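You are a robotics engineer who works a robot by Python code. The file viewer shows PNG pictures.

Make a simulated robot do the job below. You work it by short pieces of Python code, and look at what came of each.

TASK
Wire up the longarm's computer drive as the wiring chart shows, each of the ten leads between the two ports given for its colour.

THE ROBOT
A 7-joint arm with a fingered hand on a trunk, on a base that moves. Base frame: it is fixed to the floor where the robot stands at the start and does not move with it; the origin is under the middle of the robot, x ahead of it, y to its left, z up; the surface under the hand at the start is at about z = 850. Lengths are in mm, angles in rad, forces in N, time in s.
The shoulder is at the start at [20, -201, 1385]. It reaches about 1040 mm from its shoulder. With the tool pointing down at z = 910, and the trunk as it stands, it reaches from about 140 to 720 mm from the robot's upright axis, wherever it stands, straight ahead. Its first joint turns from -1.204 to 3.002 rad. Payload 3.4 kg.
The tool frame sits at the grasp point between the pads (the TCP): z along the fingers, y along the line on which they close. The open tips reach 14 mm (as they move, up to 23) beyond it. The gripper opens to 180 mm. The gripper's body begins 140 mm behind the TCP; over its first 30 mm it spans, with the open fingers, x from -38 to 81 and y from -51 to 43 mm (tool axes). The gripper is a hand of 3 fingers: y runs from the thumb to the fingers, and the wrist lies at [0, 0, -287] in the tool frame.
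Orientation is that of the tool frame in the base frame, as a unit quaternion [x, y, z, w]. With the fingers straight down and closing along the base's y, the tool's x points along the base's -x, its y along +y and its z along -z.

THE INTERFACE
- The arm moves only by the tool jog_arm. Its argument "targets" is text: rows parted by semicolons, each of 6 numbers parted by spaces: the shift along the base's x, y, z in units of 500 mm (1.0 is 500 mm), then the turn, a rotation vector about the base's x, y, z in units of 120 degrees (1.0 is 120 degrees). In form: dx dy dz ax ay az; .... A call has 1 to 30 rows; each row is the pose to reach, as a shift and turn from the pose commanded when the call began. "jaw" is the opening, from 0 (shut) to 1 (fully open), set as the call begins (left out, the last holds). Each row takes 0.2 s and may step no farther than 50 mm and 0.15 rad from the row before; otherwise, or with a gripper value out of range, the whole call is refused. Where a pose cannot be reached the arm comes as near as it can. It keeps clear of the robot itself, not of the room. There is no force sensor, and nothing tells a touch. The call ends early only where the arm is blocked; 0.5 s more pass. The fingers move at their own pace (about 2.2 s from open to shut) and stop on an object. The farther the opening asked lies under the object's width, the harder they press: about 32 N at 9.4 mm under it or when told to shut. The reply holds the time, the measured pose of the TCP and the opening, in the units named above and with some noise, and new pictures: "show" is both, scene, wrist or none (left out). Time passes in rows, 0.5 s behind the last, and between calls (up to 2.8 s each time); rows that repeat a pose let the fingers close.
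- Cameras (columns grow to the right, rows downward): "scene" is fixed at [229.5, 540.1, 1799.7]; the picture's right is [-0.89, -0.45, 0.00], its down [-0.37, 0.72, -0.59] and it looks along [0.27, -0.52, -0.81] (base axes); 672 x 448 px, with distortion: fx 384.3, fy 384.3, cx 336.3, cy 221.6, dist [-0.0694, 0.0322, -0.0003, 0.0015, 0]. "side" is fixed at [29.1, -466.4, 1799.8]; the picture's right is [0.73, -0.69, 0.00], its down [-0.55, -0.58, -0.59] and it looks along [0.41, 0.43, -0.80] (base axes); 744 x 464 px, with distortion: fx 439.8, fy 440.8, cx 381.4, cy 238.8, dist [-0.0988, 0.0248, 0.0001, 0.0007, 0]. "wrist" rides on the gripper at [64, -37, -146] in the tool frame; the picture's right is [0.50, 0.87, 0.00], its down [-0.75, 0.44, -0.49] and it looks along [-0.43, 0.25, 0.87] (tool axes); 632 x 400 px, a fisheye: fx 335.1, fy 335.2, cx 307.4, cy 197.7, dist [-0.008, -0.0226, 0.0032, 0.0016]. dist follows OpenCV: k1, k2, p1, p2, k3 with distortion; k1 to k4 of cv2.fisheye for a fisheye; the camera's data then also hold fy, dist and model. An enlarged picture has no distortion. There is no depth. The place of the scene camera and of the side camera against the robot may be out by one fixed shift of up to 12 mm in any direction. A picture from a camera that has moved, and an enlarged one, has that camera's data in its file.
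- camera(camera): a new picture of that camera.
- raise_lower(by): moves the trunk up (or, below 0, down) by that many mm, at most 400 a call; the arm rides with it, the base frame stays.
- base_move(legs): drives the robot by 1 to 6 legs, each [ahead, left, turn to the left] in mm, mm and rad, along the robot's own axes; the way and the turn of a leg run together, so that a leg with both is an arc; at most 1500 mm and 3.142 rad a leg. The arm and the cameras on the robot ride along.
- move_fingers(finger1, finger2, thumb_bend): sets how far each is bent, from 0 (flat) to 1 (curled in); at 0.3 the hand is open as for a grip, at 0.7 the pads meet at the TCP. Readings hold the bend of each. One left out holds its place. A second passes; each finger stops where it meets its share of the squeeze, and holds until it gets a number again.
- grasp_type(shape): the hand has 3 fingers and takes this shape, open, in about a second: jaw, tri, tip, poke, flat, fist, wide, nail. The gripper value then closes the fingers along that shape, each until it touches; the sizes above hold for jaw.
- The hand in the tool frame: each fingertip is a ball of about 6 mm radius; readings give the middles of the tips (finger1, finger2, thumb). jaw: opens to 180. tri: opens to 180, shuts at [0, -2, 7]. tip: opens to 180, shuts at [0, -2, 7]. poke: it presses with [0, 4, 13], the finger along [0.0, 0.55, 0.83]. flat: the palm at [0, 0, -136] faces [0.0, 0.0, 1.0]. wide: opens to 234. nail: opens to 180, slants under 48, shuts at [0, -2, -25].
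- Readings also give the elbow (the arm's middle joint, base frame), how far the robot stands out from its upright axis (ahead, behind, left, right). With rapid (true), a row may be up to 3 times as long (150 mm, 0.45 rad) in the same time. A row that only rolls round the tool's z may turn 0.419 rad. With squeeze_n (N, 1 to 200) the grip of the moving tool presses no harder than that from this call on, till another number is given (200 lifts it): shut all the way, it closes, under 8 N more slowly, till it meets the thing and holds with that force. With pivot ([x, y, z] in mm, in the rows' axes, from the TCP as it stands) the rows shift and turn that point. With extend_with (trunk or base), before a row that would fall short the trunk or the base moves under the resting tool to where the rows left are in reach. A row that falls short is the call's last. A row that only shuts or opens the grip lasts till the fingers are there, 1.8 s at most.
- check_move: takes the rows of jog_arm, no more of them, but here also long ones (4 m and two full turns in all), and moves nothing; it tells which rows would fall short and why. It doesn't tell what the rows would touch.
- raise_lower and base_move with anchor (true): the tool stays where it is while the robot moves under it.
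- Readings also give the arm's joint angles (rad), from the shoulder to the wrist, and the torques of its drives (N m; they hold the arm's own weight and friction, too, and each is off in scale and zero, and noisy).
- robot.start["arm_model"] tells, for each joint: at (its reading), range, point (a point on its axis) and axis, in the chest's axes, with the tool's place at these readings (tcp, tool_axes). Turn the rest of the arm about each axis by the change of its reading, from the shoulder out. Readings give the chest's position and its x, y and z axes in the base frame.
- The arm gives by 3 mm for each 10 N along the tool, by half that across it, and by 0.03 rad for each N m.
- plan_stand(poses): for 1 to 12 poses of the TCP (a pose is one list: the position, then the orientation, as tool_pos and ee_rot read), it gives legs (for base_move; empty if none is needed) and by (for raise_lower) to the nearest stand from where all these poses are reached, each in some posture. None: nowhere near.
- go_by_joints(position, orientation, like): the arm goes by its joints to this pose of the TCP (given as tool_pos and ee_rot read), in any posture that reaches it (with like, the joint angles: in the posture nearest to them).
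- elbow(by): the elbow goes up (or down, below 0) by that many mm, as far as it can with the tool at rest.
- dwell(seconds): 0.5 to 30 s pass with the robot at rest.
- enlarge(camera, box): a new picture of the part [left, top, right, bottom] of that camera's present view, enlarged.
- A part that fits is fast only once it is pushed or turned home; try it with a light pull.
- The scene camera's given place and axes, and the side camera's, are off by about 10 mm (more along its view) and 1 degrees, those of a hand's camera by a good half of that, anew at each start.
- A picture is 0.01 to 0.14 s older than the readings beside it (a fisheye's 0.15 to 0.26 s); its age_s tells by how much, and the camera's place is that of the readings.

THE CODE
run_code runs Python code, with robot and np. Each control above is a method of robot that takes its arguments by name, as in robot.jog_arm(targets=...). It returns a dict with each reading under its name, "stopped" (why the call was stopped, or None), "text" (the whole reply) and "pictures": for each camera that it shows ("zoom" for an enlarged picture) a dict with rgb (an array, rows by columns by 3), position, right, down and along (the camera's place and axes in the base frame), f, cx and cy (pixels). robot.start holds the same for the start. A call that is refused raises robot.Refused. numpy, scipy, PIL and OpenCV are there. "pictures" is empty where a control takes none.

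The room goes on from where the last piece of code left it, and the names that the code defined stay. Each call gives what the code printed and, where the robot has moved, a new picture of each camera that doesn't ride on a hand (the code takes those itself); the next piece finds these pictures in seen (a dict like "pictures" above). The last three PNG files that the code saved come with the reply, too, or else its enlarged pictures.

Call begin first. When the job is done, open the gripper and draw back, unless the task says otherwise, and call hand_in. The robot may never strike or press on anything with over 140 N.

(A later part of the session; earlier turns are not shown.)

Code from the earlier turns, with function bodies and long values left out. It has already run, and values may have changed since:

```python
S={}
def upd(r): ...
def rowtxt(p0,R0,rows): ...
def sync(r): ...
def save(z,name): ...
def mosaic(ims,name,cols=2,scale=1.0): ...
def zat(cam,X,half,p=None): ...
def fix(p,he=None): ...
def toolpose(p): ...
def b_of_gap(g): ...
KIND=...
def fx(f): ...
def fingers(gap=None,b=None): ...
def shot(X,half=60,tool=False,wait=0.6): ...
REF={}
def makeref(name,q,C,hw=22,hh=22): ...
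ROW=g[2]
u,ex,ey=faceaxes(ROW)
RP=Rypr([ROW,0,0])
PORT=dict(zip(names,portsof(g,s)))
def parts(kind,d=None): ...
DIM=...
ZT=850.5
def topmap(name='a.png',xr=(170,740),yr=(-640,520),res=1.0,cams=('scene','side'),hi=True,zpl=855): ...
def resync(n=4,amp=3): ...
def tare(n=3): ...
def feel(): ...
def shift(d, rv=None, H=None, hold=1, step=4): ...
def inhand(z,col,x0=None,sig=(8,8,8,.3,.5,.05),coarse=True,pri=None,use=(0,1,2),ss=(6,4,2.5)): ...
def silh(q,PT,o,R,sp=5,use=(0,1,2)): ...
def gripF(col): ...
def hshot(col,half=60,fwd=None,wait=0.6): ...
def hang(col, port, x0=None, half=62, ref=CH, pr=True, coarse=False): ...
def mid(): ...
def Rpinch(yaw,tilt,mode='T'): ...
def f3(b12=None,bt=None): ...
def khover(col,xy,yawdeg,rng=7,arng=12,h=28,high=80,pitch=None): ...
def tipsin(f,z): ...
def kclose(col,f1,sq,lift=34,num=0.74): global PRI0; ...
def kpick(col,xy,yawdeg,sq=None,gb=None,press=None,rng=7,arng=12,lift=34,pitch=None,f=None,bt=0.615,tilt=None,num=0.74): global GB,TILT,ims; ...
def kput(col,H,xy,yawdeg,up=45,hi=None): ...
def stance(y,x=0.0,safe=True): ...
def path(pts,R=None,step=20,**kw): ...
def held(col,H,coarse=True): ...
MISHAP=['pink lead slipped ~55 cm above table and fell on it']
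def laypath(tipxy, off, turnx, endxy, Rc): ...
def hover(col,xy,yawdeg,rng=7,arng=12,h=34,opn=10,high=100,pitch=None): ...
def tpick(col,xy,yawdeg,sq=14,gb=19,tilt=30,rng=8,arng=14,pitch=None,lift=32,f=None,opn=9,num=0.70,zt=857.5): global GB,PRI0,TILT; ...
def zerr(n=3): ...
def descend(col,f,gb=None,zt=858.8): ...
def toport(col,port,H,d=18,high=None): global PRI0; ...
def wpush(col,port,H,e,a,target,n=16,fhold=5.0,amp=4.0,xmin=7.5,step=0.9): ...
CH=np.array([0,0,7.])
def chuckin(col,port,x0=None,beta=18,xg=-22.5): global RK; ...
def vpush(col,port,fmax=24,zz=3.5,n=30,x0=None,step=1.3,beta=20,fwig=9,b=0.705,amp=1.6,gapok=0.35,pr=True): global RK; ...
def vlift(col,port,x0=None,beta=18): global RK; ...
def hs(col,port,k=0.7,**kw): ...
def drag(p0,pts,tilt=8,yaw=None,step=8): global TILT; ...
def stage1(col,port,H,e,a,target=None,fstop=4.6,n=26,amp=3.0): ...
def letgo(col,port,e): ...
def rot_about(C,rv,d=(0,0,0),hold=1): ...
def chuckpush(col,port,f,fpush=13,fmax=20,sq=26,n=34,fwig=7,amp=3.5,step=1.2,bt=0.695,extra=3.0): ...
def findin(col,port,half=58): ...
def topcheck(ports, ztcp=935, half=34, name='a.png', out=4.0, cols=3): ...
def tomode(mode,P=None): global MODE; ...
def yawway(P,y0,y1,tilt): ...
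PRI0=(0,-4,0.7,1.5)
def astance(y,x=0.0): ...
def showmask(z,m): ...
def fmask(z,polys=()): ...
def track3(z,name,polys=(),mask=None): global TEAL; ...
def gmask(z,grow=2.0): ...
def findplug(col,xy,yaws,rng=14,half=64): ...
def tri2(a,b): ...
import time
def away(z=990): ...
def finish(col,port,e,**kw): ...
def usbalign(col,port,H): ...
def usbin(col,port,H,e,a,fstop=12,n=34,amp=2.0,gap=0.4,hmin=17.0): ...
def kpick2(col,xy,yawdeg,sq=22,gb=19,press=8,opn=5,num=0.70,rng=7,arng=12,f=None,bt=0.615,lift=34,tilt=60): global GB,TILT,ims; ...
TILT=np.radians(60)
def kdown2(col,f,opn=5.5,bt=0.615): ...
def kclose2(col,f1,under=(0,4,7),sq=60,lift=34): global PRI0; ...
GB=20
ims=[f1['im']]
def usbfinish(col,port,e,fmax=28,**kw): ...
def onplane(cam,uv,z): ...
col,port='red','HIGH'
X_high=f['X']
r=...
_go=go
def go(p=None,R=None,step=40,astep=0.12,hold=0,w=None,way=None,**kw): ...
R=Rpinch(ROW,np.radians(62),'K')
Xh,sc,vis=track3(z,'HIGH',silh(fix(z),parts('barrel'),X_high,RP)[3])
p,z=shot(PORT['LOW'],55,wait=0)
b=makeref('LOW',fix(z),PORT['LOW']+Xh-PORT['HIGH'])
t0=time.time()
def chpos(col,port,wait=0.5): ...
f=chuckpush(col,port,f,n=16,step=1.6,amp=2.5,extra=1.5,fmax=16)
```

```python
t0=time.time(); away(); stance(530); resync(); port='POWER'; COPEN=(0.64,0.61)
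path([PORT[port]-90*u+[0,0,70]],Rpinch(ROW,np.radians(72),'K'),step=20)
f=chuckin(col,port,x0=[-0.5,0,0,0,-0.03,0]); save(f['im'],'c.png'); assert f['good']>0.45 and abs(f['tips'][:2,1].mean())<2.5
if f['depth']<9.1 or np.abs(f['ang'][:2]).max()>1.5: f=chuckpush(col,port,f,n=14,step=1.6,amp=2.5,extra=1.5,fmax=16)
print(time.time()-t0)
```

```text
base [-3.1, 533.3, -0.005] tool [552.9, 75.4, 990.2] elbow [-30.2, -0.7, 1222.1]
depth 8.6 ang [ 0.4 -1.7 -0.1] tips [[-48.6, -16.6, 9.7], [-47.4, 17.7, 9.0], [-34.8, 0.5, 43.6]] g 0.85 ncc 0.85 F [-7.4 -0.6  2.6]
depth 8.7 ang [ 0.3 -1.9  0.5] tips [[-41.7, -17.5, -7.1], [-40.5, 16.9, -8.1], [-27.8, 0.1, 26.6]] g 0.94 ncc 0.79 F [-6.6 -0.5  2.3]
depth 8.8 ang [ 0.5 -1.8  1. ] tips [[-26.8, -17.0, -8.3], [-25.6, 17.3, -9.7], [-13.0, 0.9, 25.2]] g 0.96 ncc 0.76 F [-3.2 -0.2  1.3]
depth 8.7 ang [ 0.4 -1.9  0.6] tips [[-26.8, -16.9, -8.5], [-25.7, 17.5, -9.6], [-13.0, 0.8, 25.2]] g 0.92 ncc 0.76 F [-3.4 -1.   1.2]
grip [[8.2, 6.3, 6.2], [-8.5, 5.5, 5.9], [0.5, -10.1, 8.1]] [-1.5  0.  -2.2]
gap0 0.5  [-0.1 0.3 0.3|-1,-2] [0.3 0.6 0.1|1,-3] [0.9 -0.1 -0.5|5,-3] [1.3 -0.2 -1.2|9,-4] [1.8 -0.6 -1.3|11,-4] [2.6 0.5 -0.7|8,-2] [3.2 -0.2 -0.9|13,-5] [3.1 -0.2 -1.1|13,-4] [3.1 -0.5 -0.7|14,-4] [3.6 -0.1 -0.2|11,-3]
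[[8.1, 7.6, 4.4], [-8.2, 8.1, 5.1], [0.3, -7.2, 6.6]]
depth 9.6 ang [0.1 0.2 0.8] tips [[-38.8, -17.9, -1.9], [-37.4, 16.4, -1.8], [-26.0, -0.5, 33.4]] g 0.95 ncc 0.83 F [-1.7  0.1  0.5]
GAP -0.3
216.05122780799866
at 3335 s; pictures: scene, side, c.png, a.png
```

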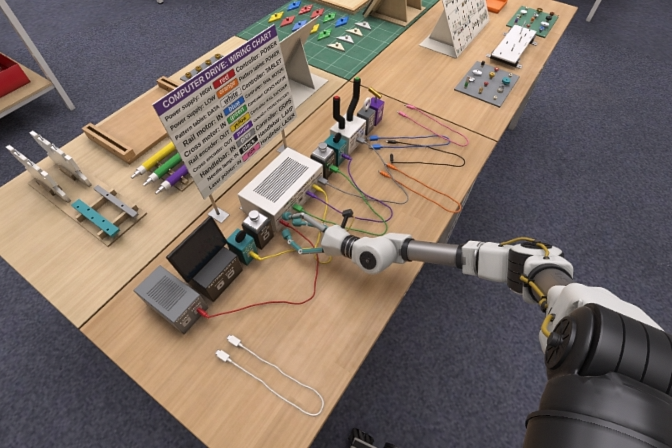

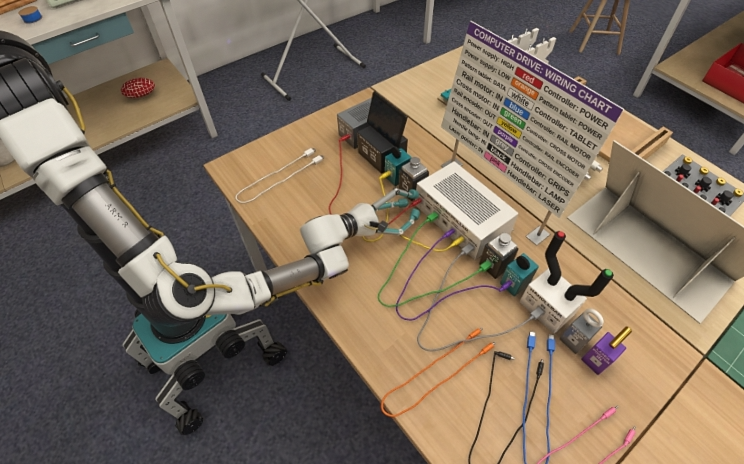

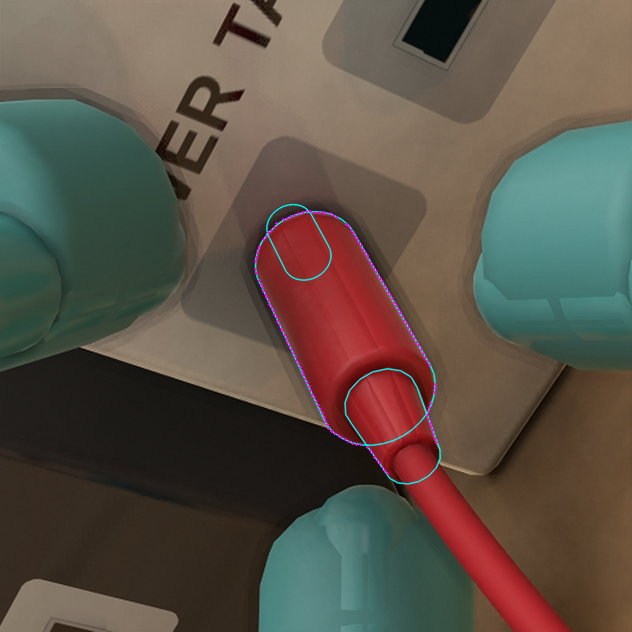

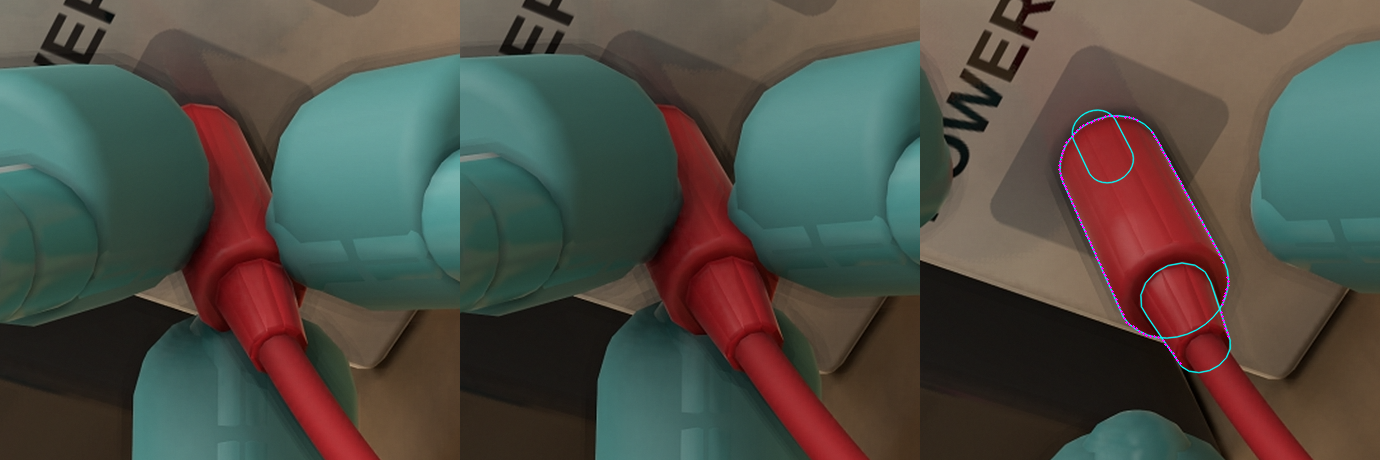

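```python
t0=time.time(); away(); stance(850); resync(); col,port='white','TABLET'
def kclose2(col,f1,under=(3.5,8.5),sq=60,lift=34):
    global PRI0
    w=DIM[KIND[col]]['w']; go(hold=1,squeeze_n=sq)
    for i,d in enumerate(under):
        r=f3(b_of_gap(w-d)); T=np.array(r['fingertips'][:2]); F0=feel(); print(d,T.tolist(),r['bend'][:2],np.round(F0,1),end=' ')
        if i==0:
            for k in range(5):
                go(S['p']+[0,0,-0.7],hold=1); F=feel(); print('%.1f'%F[2],end=' ')
                if F[2]<min(F0[2],0)-2.0 or F[2]<-3.5: break
    print(); p,z=hshot(col,wait=0.5); ims.append(z['rgb'])
    go(S['p']+[0,0,8],step=2); r=go(S['p']+[0,0,lift-8],step=6,hold=2)
    T=np.array(r['fingertips'][:2]); Fo,FR=gripF(col); m=FR.inv().apply(T.mean(0)-Fo)
    PRI0=(0.2,m[2]-1.5,0.5,2.0)
    p,z=hshot(col); H=inhand(z,col,[GB+3,0,m[2]-1.5,0,0,0],pri=PRI0); H['pri']=PRI0; ims.append(H['im'])
    print('held',fx(H),np.round(H['at'],1),'balls',np.round(m,1),T.tolist(),r['bend'][:2]); H['full']=p; H['from']=f1
    mosaic(ims,'a.png',cols=4,scale=0.6); return H
def kpick3(col,xy,yawdeg,gb=18.5,rng=7,arng=12,f=None,**kw):
    global GB,TILT,ims
    tomode('K'); S['gw']=None; GB=gb; TILT=np.radians(60)
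    f=f or khover(col,xy,yawdeg,rng=rng,arng=arng); ims=[f['im']]
    if f['good']<0.5: save(f['im'],'a.png'); raise Exception('poor fit')
    f1=kdown2(col,f); ims.append(f1['im']); return kclose2(col,f1,**kw)
H=kpick3(col,(602,388),0); print(time.time()-t0)
```

```text
base [4.9, 843.1, -0.006] tool [568.4, 361.2, 989.1] elbow [-25.4, 318.1, 1209.1]
hover [605.04 389.8  856.02] ypr [-2.87  0.2  -0.02] good 0.89 rms 0.39 sync [0.42 1.65 0.38] elbow [24.3, 319.7, 1213.6]
down [602.28 389.   856.02] ypr [-2.79  0.38 -0.01] good 0.86 rms 0.41 [[-20.0, -18.5, 1.1], [-19.4, 20.0, 1.0]]  -3.8
3.5 [[14.0, 6.4, 6.8], [-13.2, 6.1, 8.3]] [0.66, 0.66] [ 1.7  0.  -1.2] -0.8 -0.6 -1.6 -1.8 -2.7 8.5 [[12.5, 5.9, 9.1], [-12.9, 5.4, 8.3]] [0.66, 0.66] [ 2.6  0.6 -3.7] 
held [20.12  0.41 -4.35] ypr [ 2.46  1.33 -2.18] good 0.66 rms 0.37 [-0.5 -3.9] balls [ 2.2 -0.4 -0.9] [[13.5, 7.3, 9.4], [-12.7, 9.3, 9.2]] [0.66, 0.66]
124.62068939208984
at 3372 s; pictures: scene, side, a.png
```

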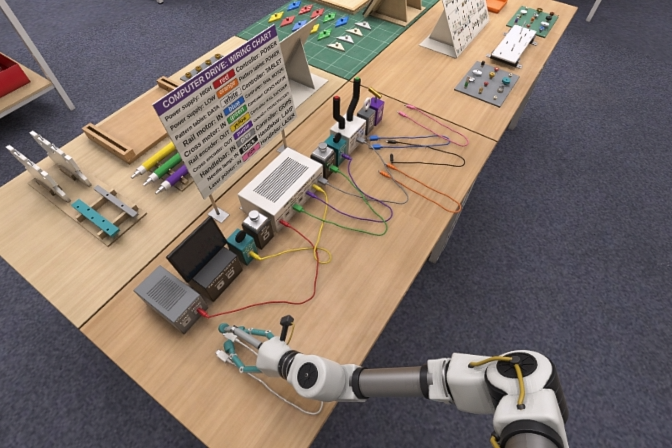

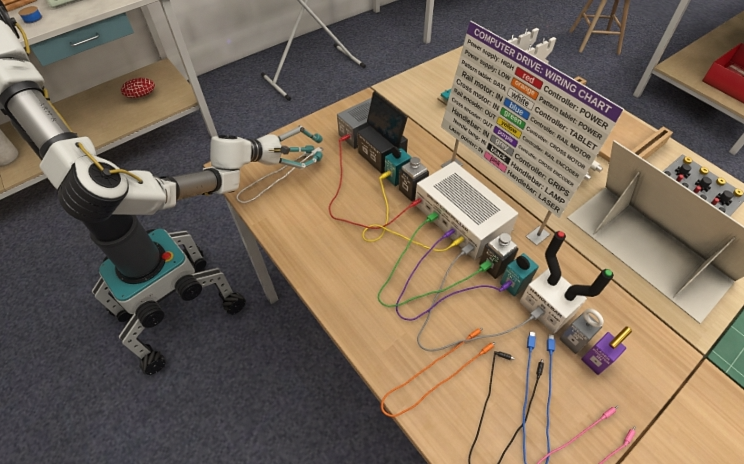

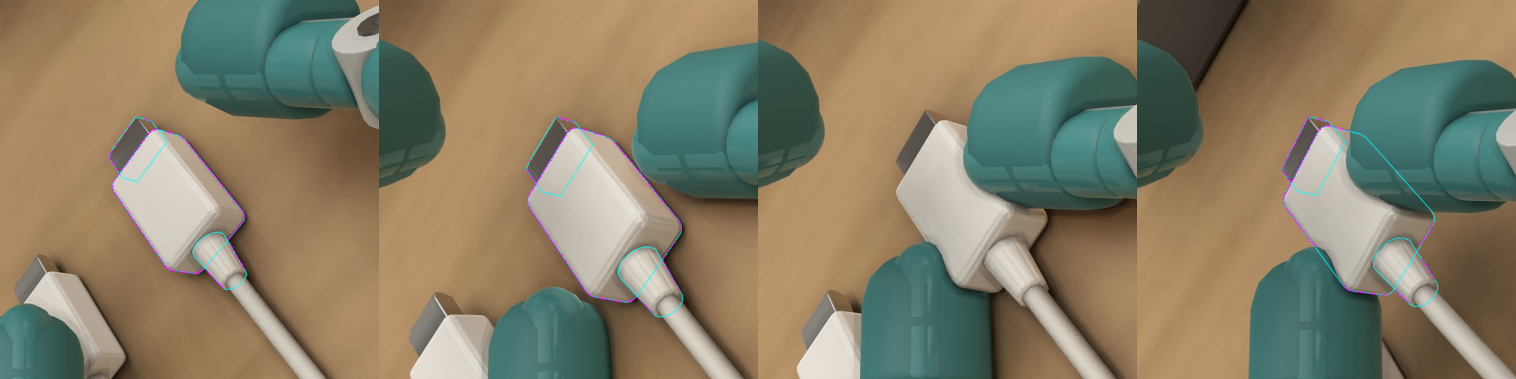

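```python
t0=time.time(); Rc=Rpinch(ROW,TILT,'K')
f3(None,0.635)
path([(560,385,930),(520,360,1010),(510,330,1030)],Rc,step=16); H=held(col,H); assert H['good']>0.4
stance(520,safe=False); resync(); H=held(col,H); assert H['good']>0.4
path([(570,15,960)],Rc,step=15); H=held(col,H); save(H['im'],'a.png'); assert H['good']>0.4
H,e,a=usbalign(col,port,H); print(time.time()-t0)
```

```text
held [20.24 -0.06 -2.71] ypr [-1.76 -2.51  5.68] good 0.70 rms 0.44 [[12.3, 7.8, 9.5], [-14.1, 7.2, 7.1]]
base [0.3, 527.9, -0.004] tool [510.8, 8.7, 1033.3] elbow [88.9, -51.7, 1478.0]
held [20.29 -0.07 -2.54] ypr [-1.7  -2.77  5.52] good 0.69 rms 0.46 [[12.3, 7.8, 9.5], [-14.1, 7.2, 7.1]]
held [19.93 -0.3  -2.43] ypr [-1.85 -2.97  5.48] good 0.62 rms 0.39 [[12.3, 7.8, 9.5], [-14.1, 7.2, 7.1]]
e [-16.98   1.    -0.75] ang [0.1 0.5 5.5] hand 20.0 [ 0.4 -3.6] [-1.8 -2.4] g 0.74 ncc 0.90 F [ 0.5  0.  -0.2]
e [-9.81 -0.08 -0.2 ] ang [0.2 0.4 5.6] hand 20.0 [ 0.4 -3.6] [-1.8 -2.5] g 0.72 ncc 0.89 F [-2.  -0.   1.6]
e [-5.28  0.24  0.29] ang [0.1 0.4 5.6] hand 20.1 [ 0.4 -3.7] [-1.8 -2.5] g 0.73 ncc 0.84 F [ 2.1  0.1 -1.1]
e [-2.55  0.2   0.03] ang [0.2 0.4 5.7] hand 20.1 [ 0.4 -3.6] [-1.8 -2.5] g 0.74 ncc 0.86 F [ 2.7  0.1 -1.2]
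e [-3.41 -0.34 -0.65] ang [ 0.1  0.4 -0.1] hand 20.1 [ 0.4 -3.6] [-1.7 -2.1] g 0.72 ncc 0.89 F [ 2.9  0.2 -1.1]
e [-2.16 -0.12 -0.11] ang [ 0.1 -0.2 -0. ] hand 20.1 [ 0.4 -3.6] [-1.7 -2.1] g 0.73 ncc 0.87 F [ 3.5  0.1 -1.6]
159.00108575820923
at 3403 s; pictures: scene, side, a.png, c.png
```

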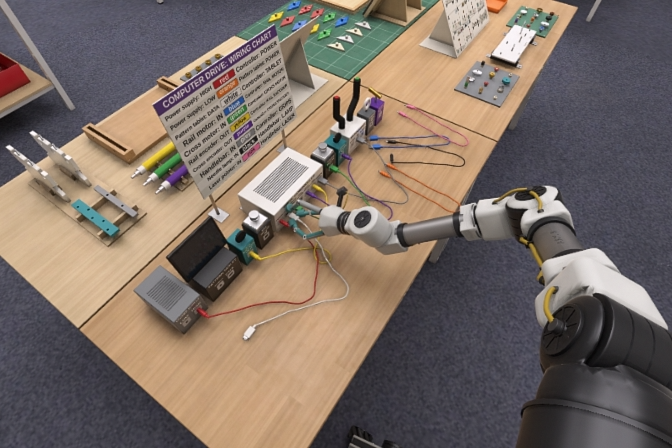

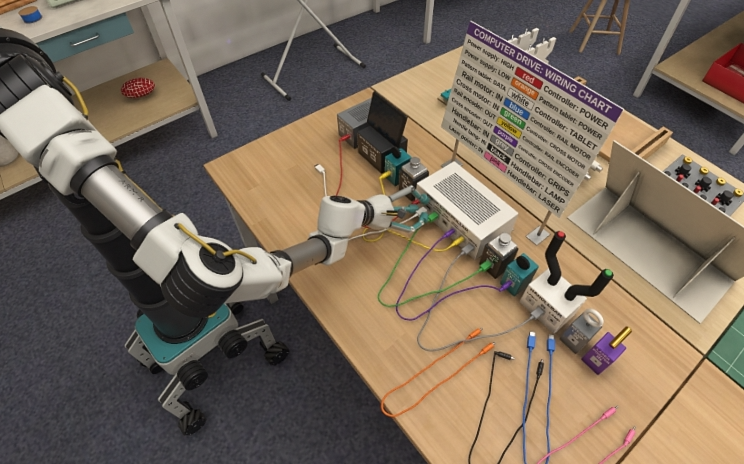

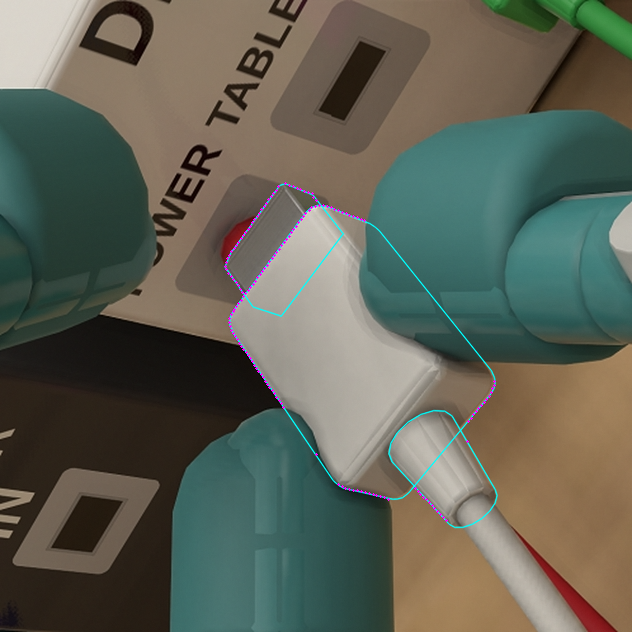

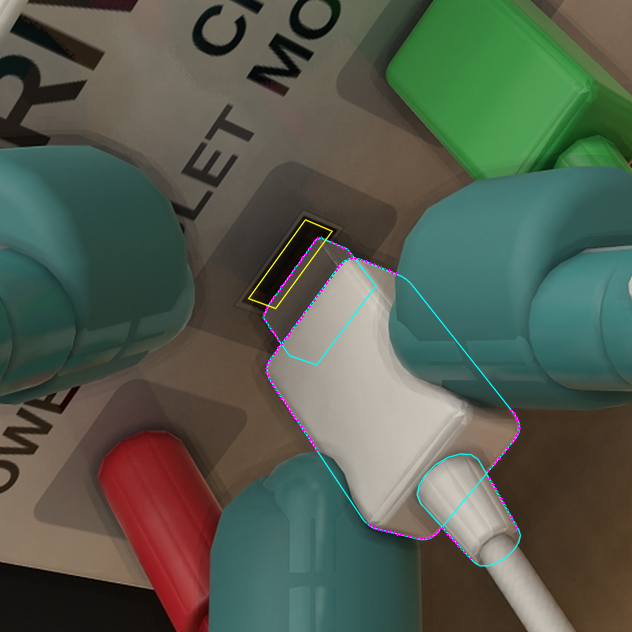

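```python
t0=time.time(); tare(2); H['F']=np.zeros(3)
H,e,a=usbin(col,port,H,e,a,fstop=10,gap=3.0,hmin=16.0); print(time.time()-t0)
```

```text
[-1.4 -0.1 -0.2 a0,-0,-0 h20 F1.9] [-0.6 0.1 0.4 a0,1,-0 h20 F-0.7] [-0.5 -0.1 0.4 a1,1,-0 h20 F1.7] [-0.2 -0.3 0.5 a0,0,-0 h20 F1.4] [0.3 -0.3 0.6 a0,-1,-1 h20 F3.3] [2.1 -2.1 6.0 a-4,-13,-6 h19 F0.9] [[11.1, 7.8, 6.9], [-13.8, 7.4, 7.6], [0.5, -21.8, 7.5]] g 0.15 ncc 0.94
69.86464643478394
at 3411 s; pictures: scene, side, a.png
```

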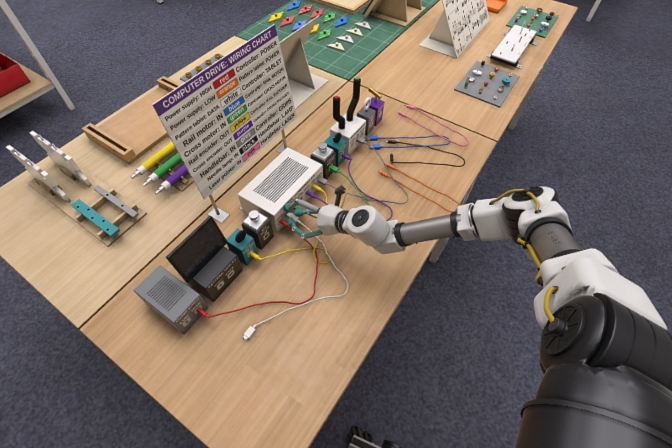

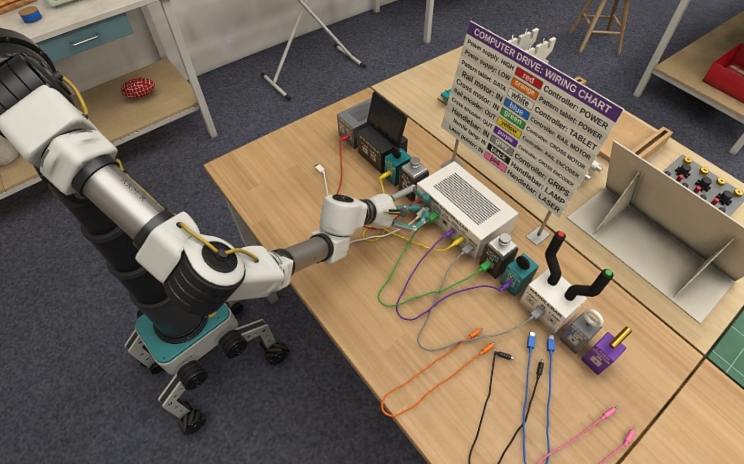

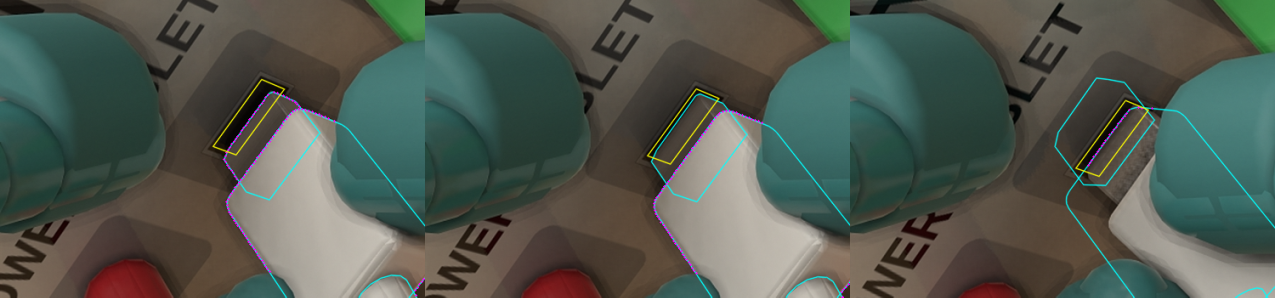

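```python
p,z=shot(PORT[port]-20*u+[0,0,-8],70); save(z['rgb'],'a.png'); save(p['rgb'],'b.png'); print(S['last']['fingertips'],np.round(feel(),1))
z1=zat('side',PORT[port]-20*u,30); z2=zat('scene',PORT[port]-20*u,30); mosaic([z1['rgb'],z2['rgb']],'c.png')
```

```text
[[11.1, 7.8, 6.9], [-11.3, 6.7, 7.3], [0.5, -21.8, 7.5]] [ 0.9  0.1 -0.8]
at 3412 s; pictures: scene, side, a.png, b.png, c.png
```

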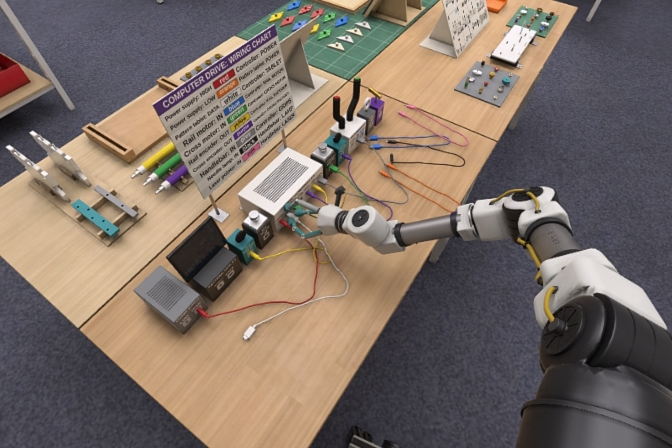

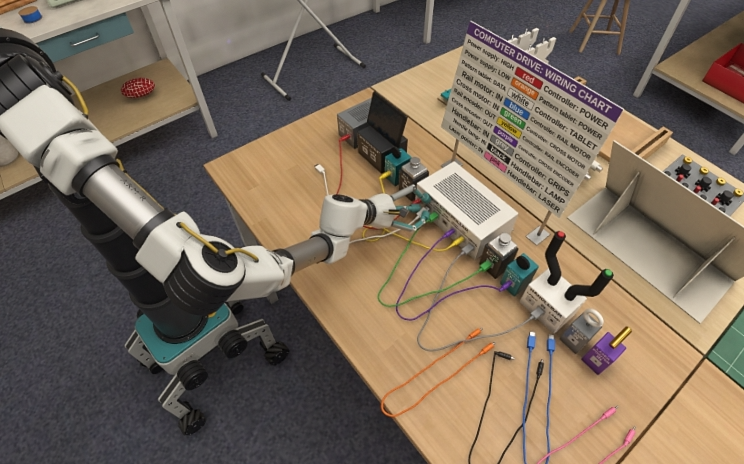

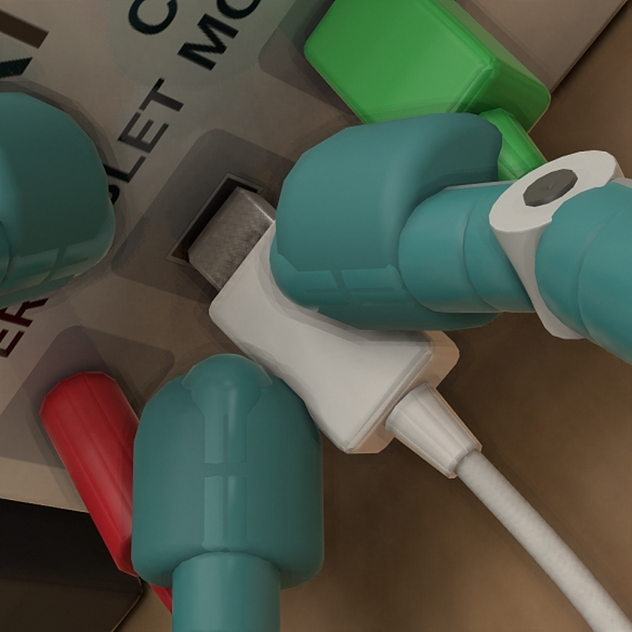

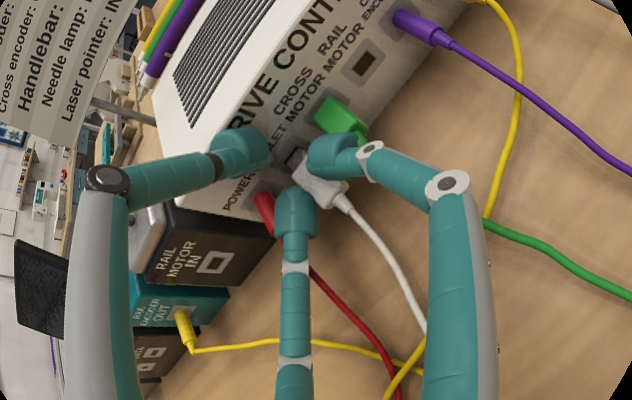

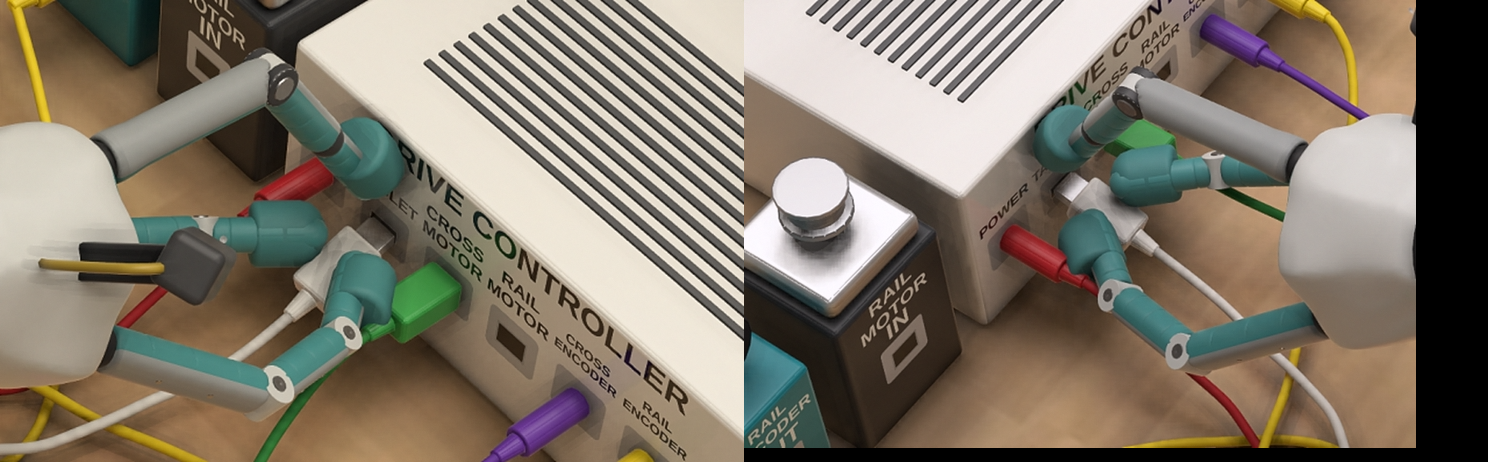

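```python
t0=time.time(); f3(0.645); shift([-3,0,1]); best=None
for pit in (-14,-24,-34):
    p_=np.radians(pit); f=hang(col,port,[-7.5*np.cos(p_),0,7.5*np.sin(p_),0,p_,0],half=66,coarse=True)
    if best is None or f['good']>best['good']: best=f
f=best; S['hx']=f['x']; save(f['im'],'a.png'); print(f['x'],time.time()-t0)
```

```text
depth 0.2 ang [  0.4 -18.4   2.2] tips [[-17.2, -16.8, 14.6], [-19.6, 17.4, 10.2], [6.1, 3.5, 31.8]] g 0.71 ncc 0.95 F [-0.1 -0.1 -0.1]
depth 0.2 ang [  0.3 -18.7   2. ] tips [[-17.1, -16.7, 14.7], [-19.6, 17.5, 10.5], [6.2, 3.6, 31.9]] g 0.74 ncc 0.94 F [ 1.1  0.1 -1. ]
depth 0.3 ang [  0.3 -18.7   2. ] tips [[-17.1, -16.7, 14.8], [-19.6, 17.5, 10.5], [6.2, 3.6, 31.9]] g 0.73 ncc 0.93 F [ 1.8  0.  -1.2]
[-8.33 -0.27 -2.87  0.01 -0.33  0.03] 41.415822982788086
at 3416 s; pictures: scene, side, a.png
```

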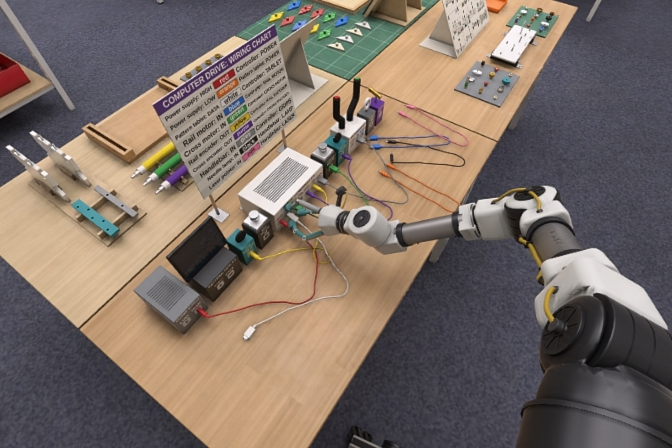

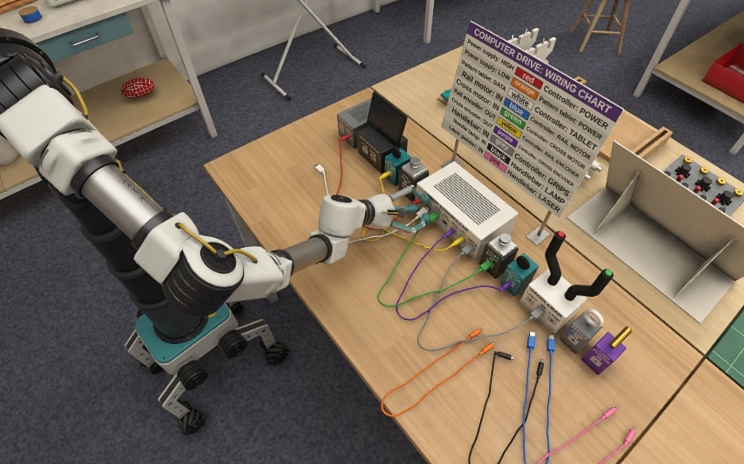

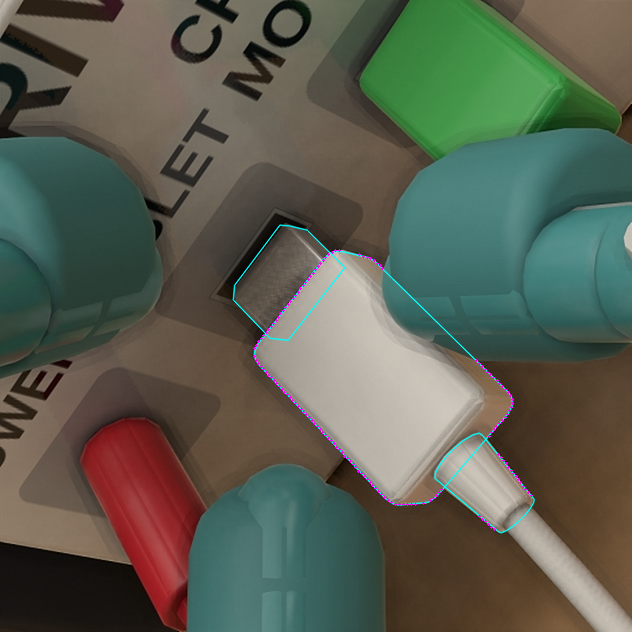

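```python
def regrip(col,port,f,tilt=72,xg=-21.5,zg=-1.2,under=(2,8.5),bt=0.635):
    global PRI0,TILT,GB,ims
    R=Rpinch(ROW,np.radians(tilt),'K'); m=np.array(S['last']['fingertips'][:2]).mean(0); m[0]=0; w=DIM[KIND[col]]['w']; ims=[]
    go(S['p']+S['R'].apply(m)-R.apply(m)-2*u,R,step=4,astep=0.05,hold=1); f3(None,bt)
    for g,dz in ((1,7),(1,1.5),(1,0)):
        f=hang(col,port,half=66,coarse=True); t=f['tips'][:2].mean(0); assert f['good']>0.4
        shift(g*RP.inv().apply(f['R'].apply(np.array([xg,0,zg+dz])-t)),step=3)
    f=hang(col,port,half=66,coarse=True); ims.append(f['im']); go(hold=1,squeeze_n=60)
    for d in under: r=f3(b_of_gap(w-d)); print(d,r['fingertips'][:2],np.round(feel(),1))
    f=hang(col,port,half=66,coarse=True); ims.append(f['im']); tp,tR=toolpose(f['z'])
    TILT=np.radians(tilt+f['ang'][1]); GB=22; Fo,FR=gripF(col); o=FR.inv().apply(tR.inv().apply(f['o']-tp)-Fo); x0=np.r_[o,(FR.inv()*tR.inv()*f['R']).as_euler('ZYX')]
    shift([-6,0,-1],step=2); PRI0=(o[1],o[2],1.0,1.0); p,z=hshot(col); H=inhand(z,col,x0,pri=PRI0); H['pri']=PRI0; ims.append(H['im']); print('held',fx(H),np.round(H['at'],1),np.degrees(TILT))
    mosaic(ims,'a.png',cols=3,scale=0.75); return H
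t0=time.time(); H=regrip(col,port,f); print(time.time()-t0)
```

```text
depth 0.2 ang [  0.5 -18.    3.3] tips [[-20.0, -15.7, 14.3], [-19.0, 18.6, 12.1], [-1.2, 2.4, 38.1]] g 0.73 ncc 0.97 F [-5.1  1.8  3.3]
depth -0.4 ang [  3.3 -10.5   2.7] tips [[-21.4, -14.6, 5.3], [-19.1, 19.5, 3.5], [-5.8, 2.5, 30.3]] g 0.22 ncc 0.97 F [-3.3  1.7  0.3]
Traceback (most recent call last):
  File "code238", line 14, in <module>
    t0=time.time(); H=regrip(col,port,f); print(time.time()-t0)
                      ~~~~~~^^^^^^^^^^^^
  File "code238", line 6, in regrip
    f=hang(col,port,half=66,coarse=True); t=f['tips'][:2].mean(0); assert f['good']>0.4
                                                                          ^^^^^^^^^^^^^
AssertionError
at 3421 s; pictures: scene, side, 7656_zoom.png, 7660_zoom.png
```

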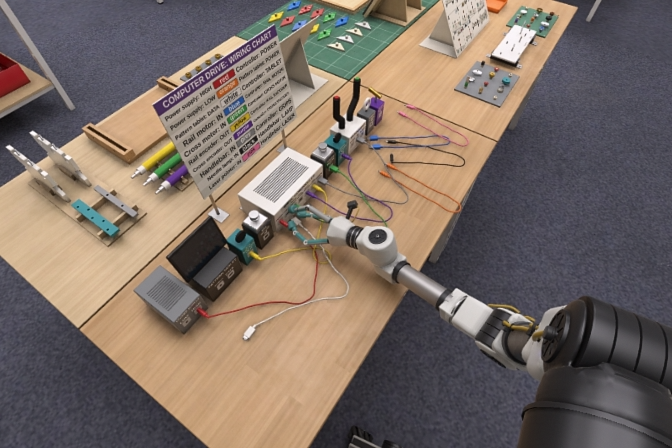

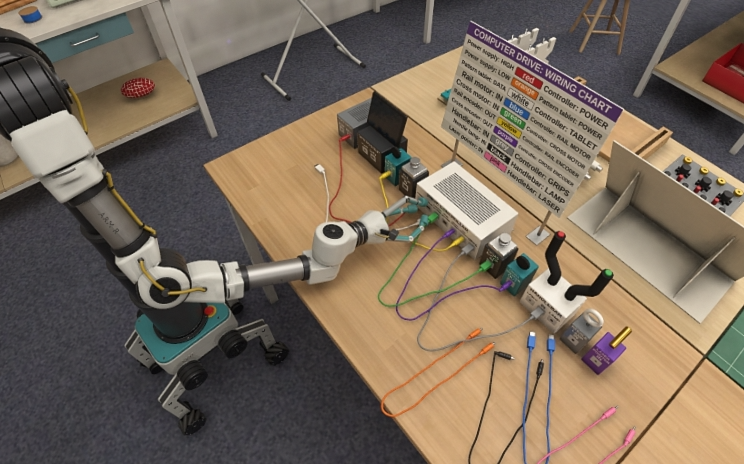

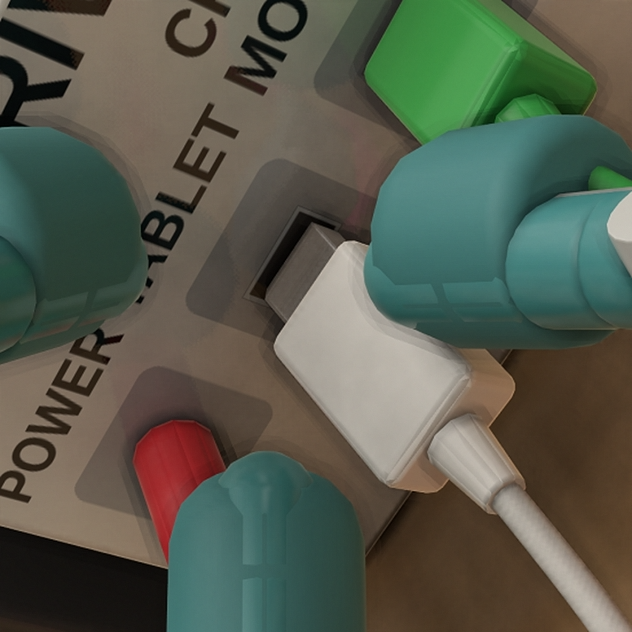

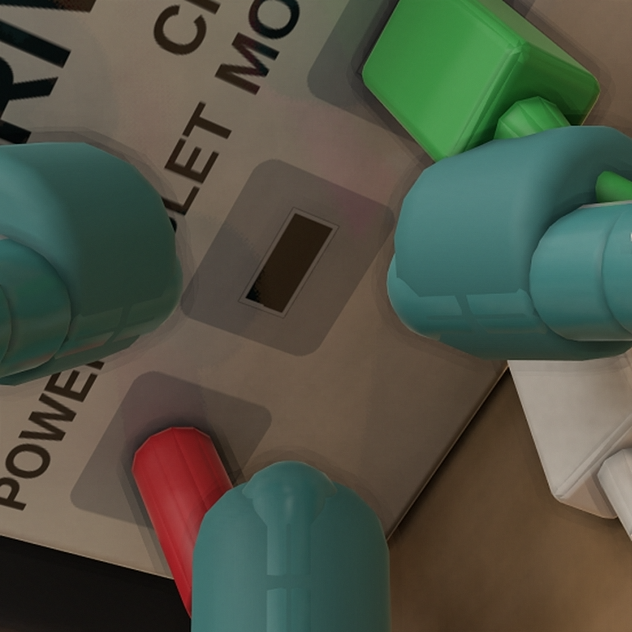

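```python
t0=time.time(); MISHAP.append('white plug slipped at TABLET mouth and fell ~3 cm to table')
shift([-12,0,14],step=5); away(); tomode('T'); print(S['last']['elbow'])
path([(590,12,940)],Rpinch(ROW,np.radians(30),'T'),hold=1); resync()
f=findplug(col,(655,5),(-10,15),rng=14); print(fx(f)); p=robot.camera(camera='wrist')['pictures']['wrist']; mosaic([f['im'],p['rgb']],'a.png'); print(time.time()-t0)
```

```text
[4.3, -43.5, 1293.9]
[658.41  -3.61 856.03] ypr [-16.29   0.04   0.05] good 0.72 rms 0.42
53.11025381088257
at 3441 s; pictures: scene, side, a.png
```

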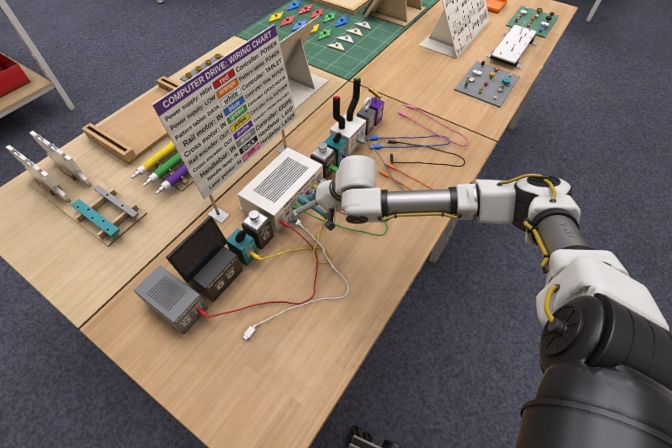

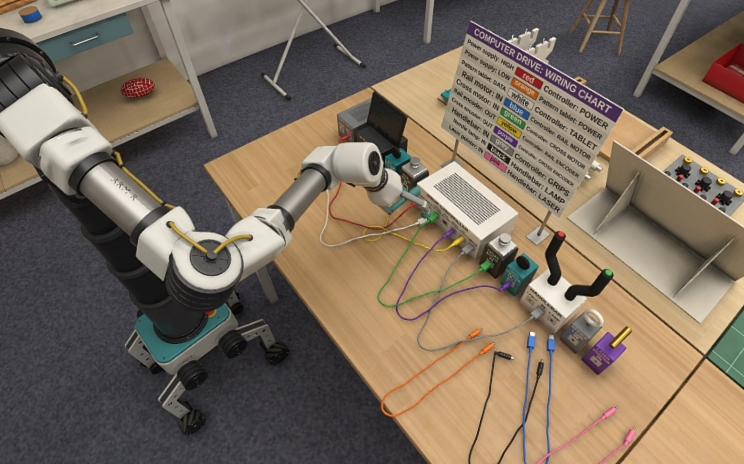

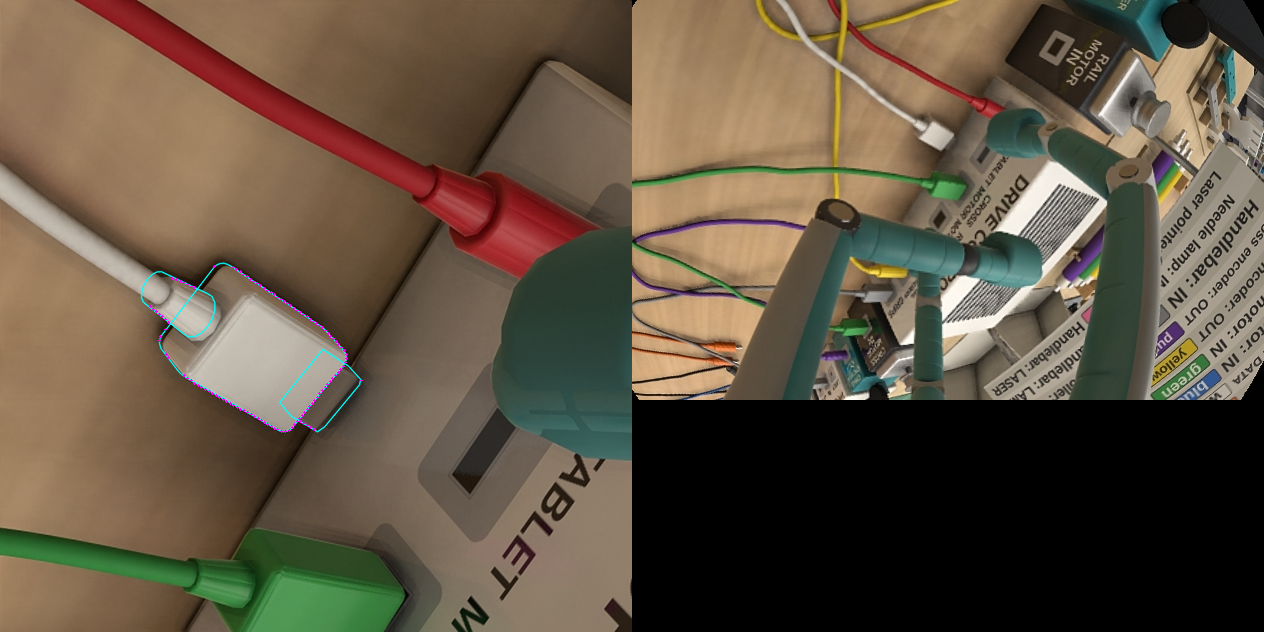

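```python
t0=time.time(); f0=f; yaw=np.radians(-10); R=Rpinch(yaw,np.radians(30),'T'); c=f0['o']+f0['R'].apply([-35,0,0]); m=np.array([0,4.5,7.5]); c[2]=858.3
fingers(gap=15); go(hold=1,squeeze_n=10)
path([c-R.apply(m)+[-18,0,45],c-R.apply(m)+[-7,0,16]],R,step=8,hold=1); resync(); tare(2)
path([c-R.apply(m)+[0,0,3],c-R.apply(m)],R,step=4,hold=1); p,z=shot(c+[8,0,0],60); ims=[z['rgb']]; print(np.round(feel(),1),np.round(tipsin(f0,z)[:2],1))
fingers(b=0.71); p,z=shot(c+[8,0,0],60); ims.append(z['rgb']); print(S['last']['fingertips'][:2],np.round(feel(),1))
go(S['p']+[-20,5,2],step=4); go(S['p']+[-32,2,0],step=5,hold=1); p,z=hshot(col); ims.append(z['rgb']); print(S['last']['fingertips'][:2],np.round(feel(),1))
mosaic(ims,'a.png',cols=3,scale=0.7); print(time.time()-t0)
```

```text
[ 3.1  1.4 -6.1] [[-35.1  15.3   8.6]
 [-32.3 -14.6  10.2]]
[[9.1, 6.4, 7.1], [-3.1, 1.2, 5.6]] [ 0.4  0.6 -1.6]
[[7.1, 5.3, 5.8], [-4.1, 1.6, 5.7]] [-0.5  0.  -0.3]
89.96768403053284
at 3457 s; pictures: scene, side, a.png
```

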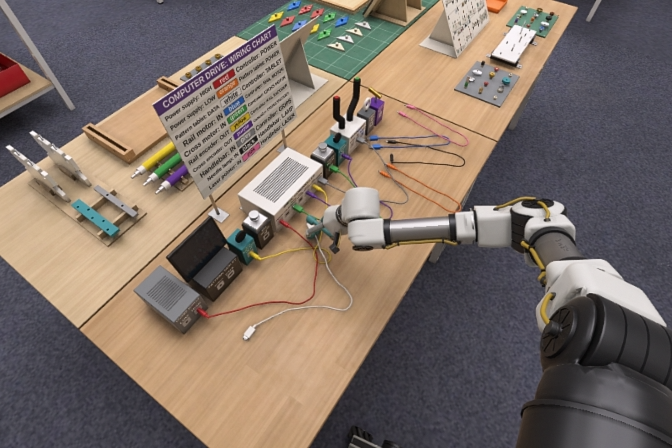

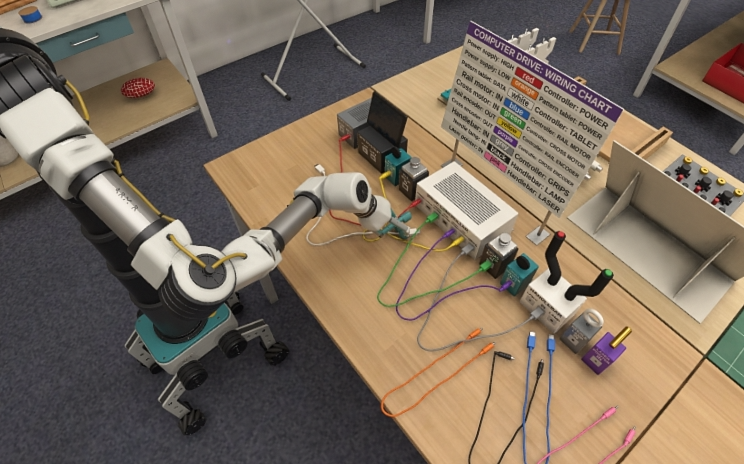

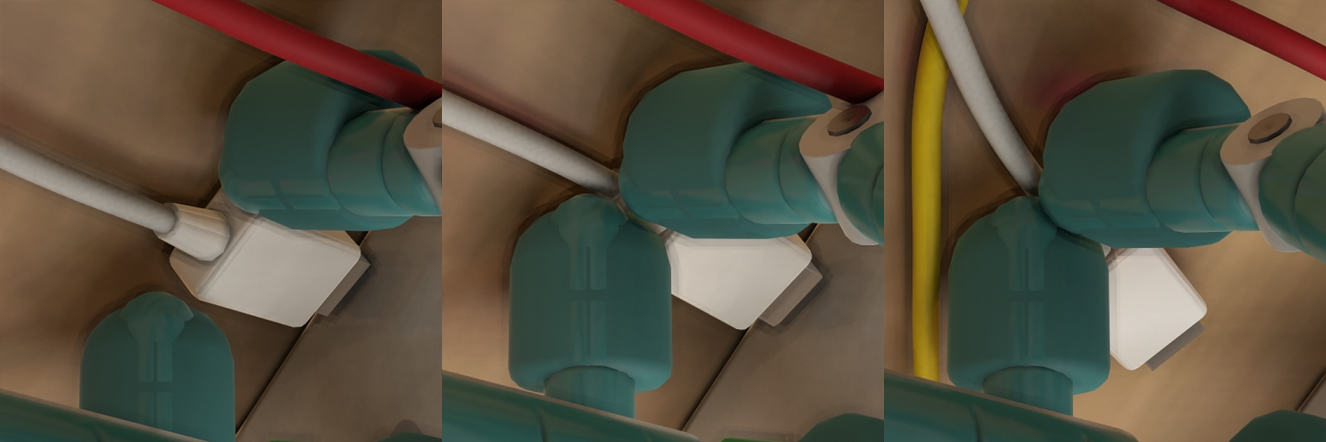

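```python
t0=time.time(); fingers(gap=14); go(S['p']+[-10,0,45],step=8); fingers(b=0.6); go(S['p']+[15,0,5],hold=1)
f=findplug(col,(605,-2),(-35,-15),rng=14); print(fx(f)); p=robot.camera(camera='wrist')['pictures']['wrist']; mosaic([f['im'],p['rgb']],'b.png'); print(time.time()-t0)
```

```text
[609.79 -13.45 856.03] ypr [-40.82  -0.     0.05] good 0.50 rms 0.38
20.28863525390625
at 3462 s; pictures: scene, side, b.png
```

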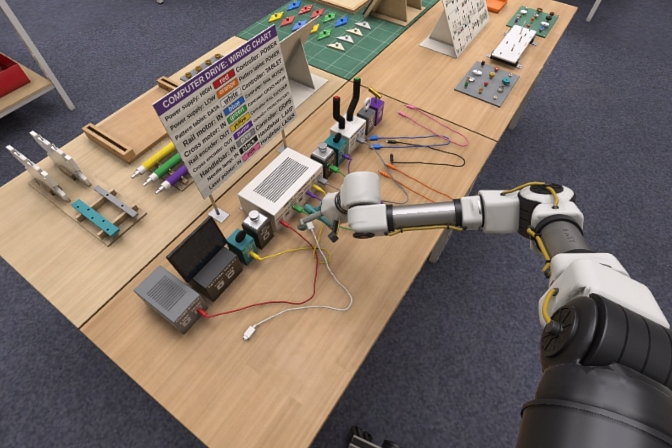

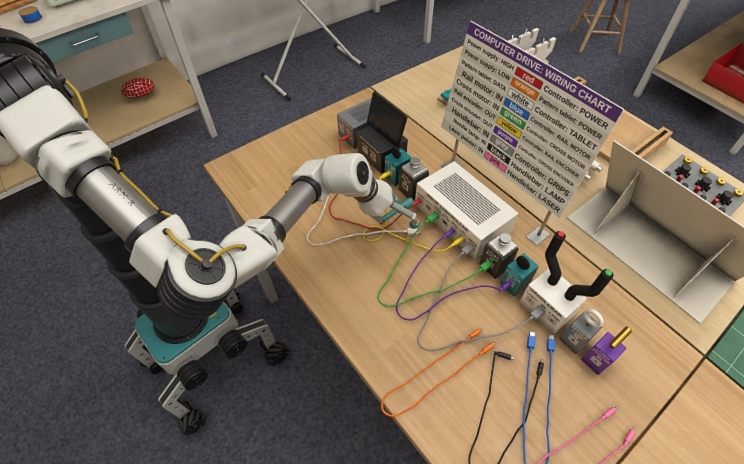

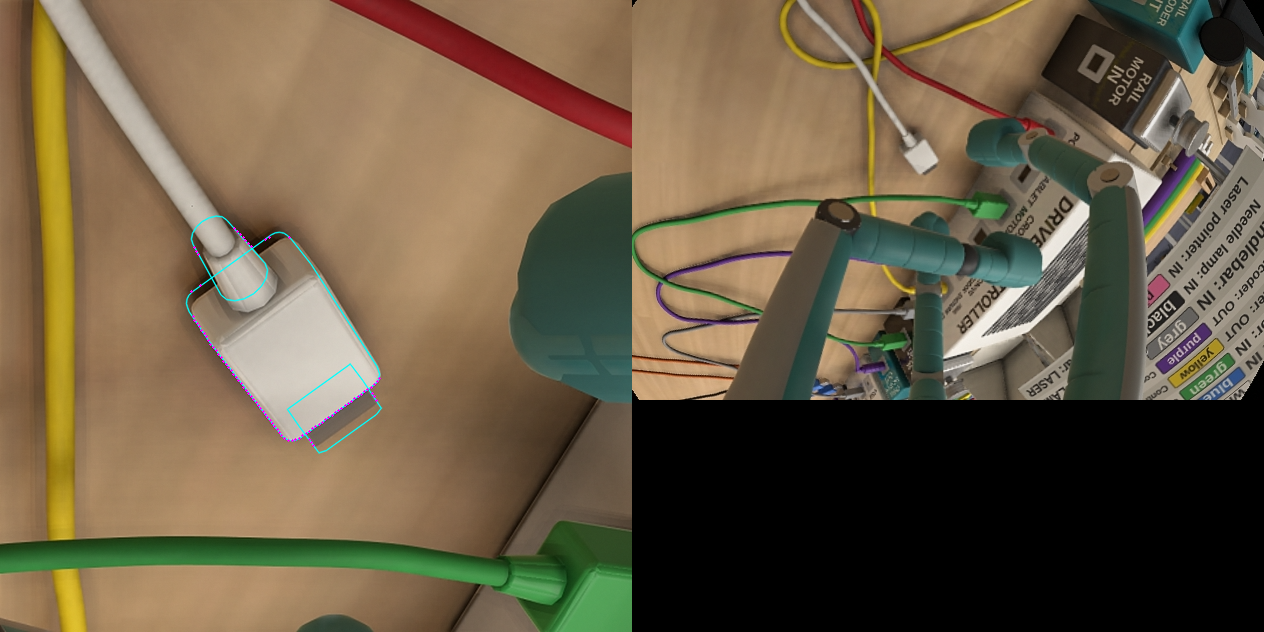

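```python
P_=S['p'].copy(); go(np.array([560,-60,1000.])); topmap('a.png',xr=(280,740),yr=(-160,480),res=0.55,cams=('scene',))
```

```text
at 3463 s; pictures: scene, side, a.png
```

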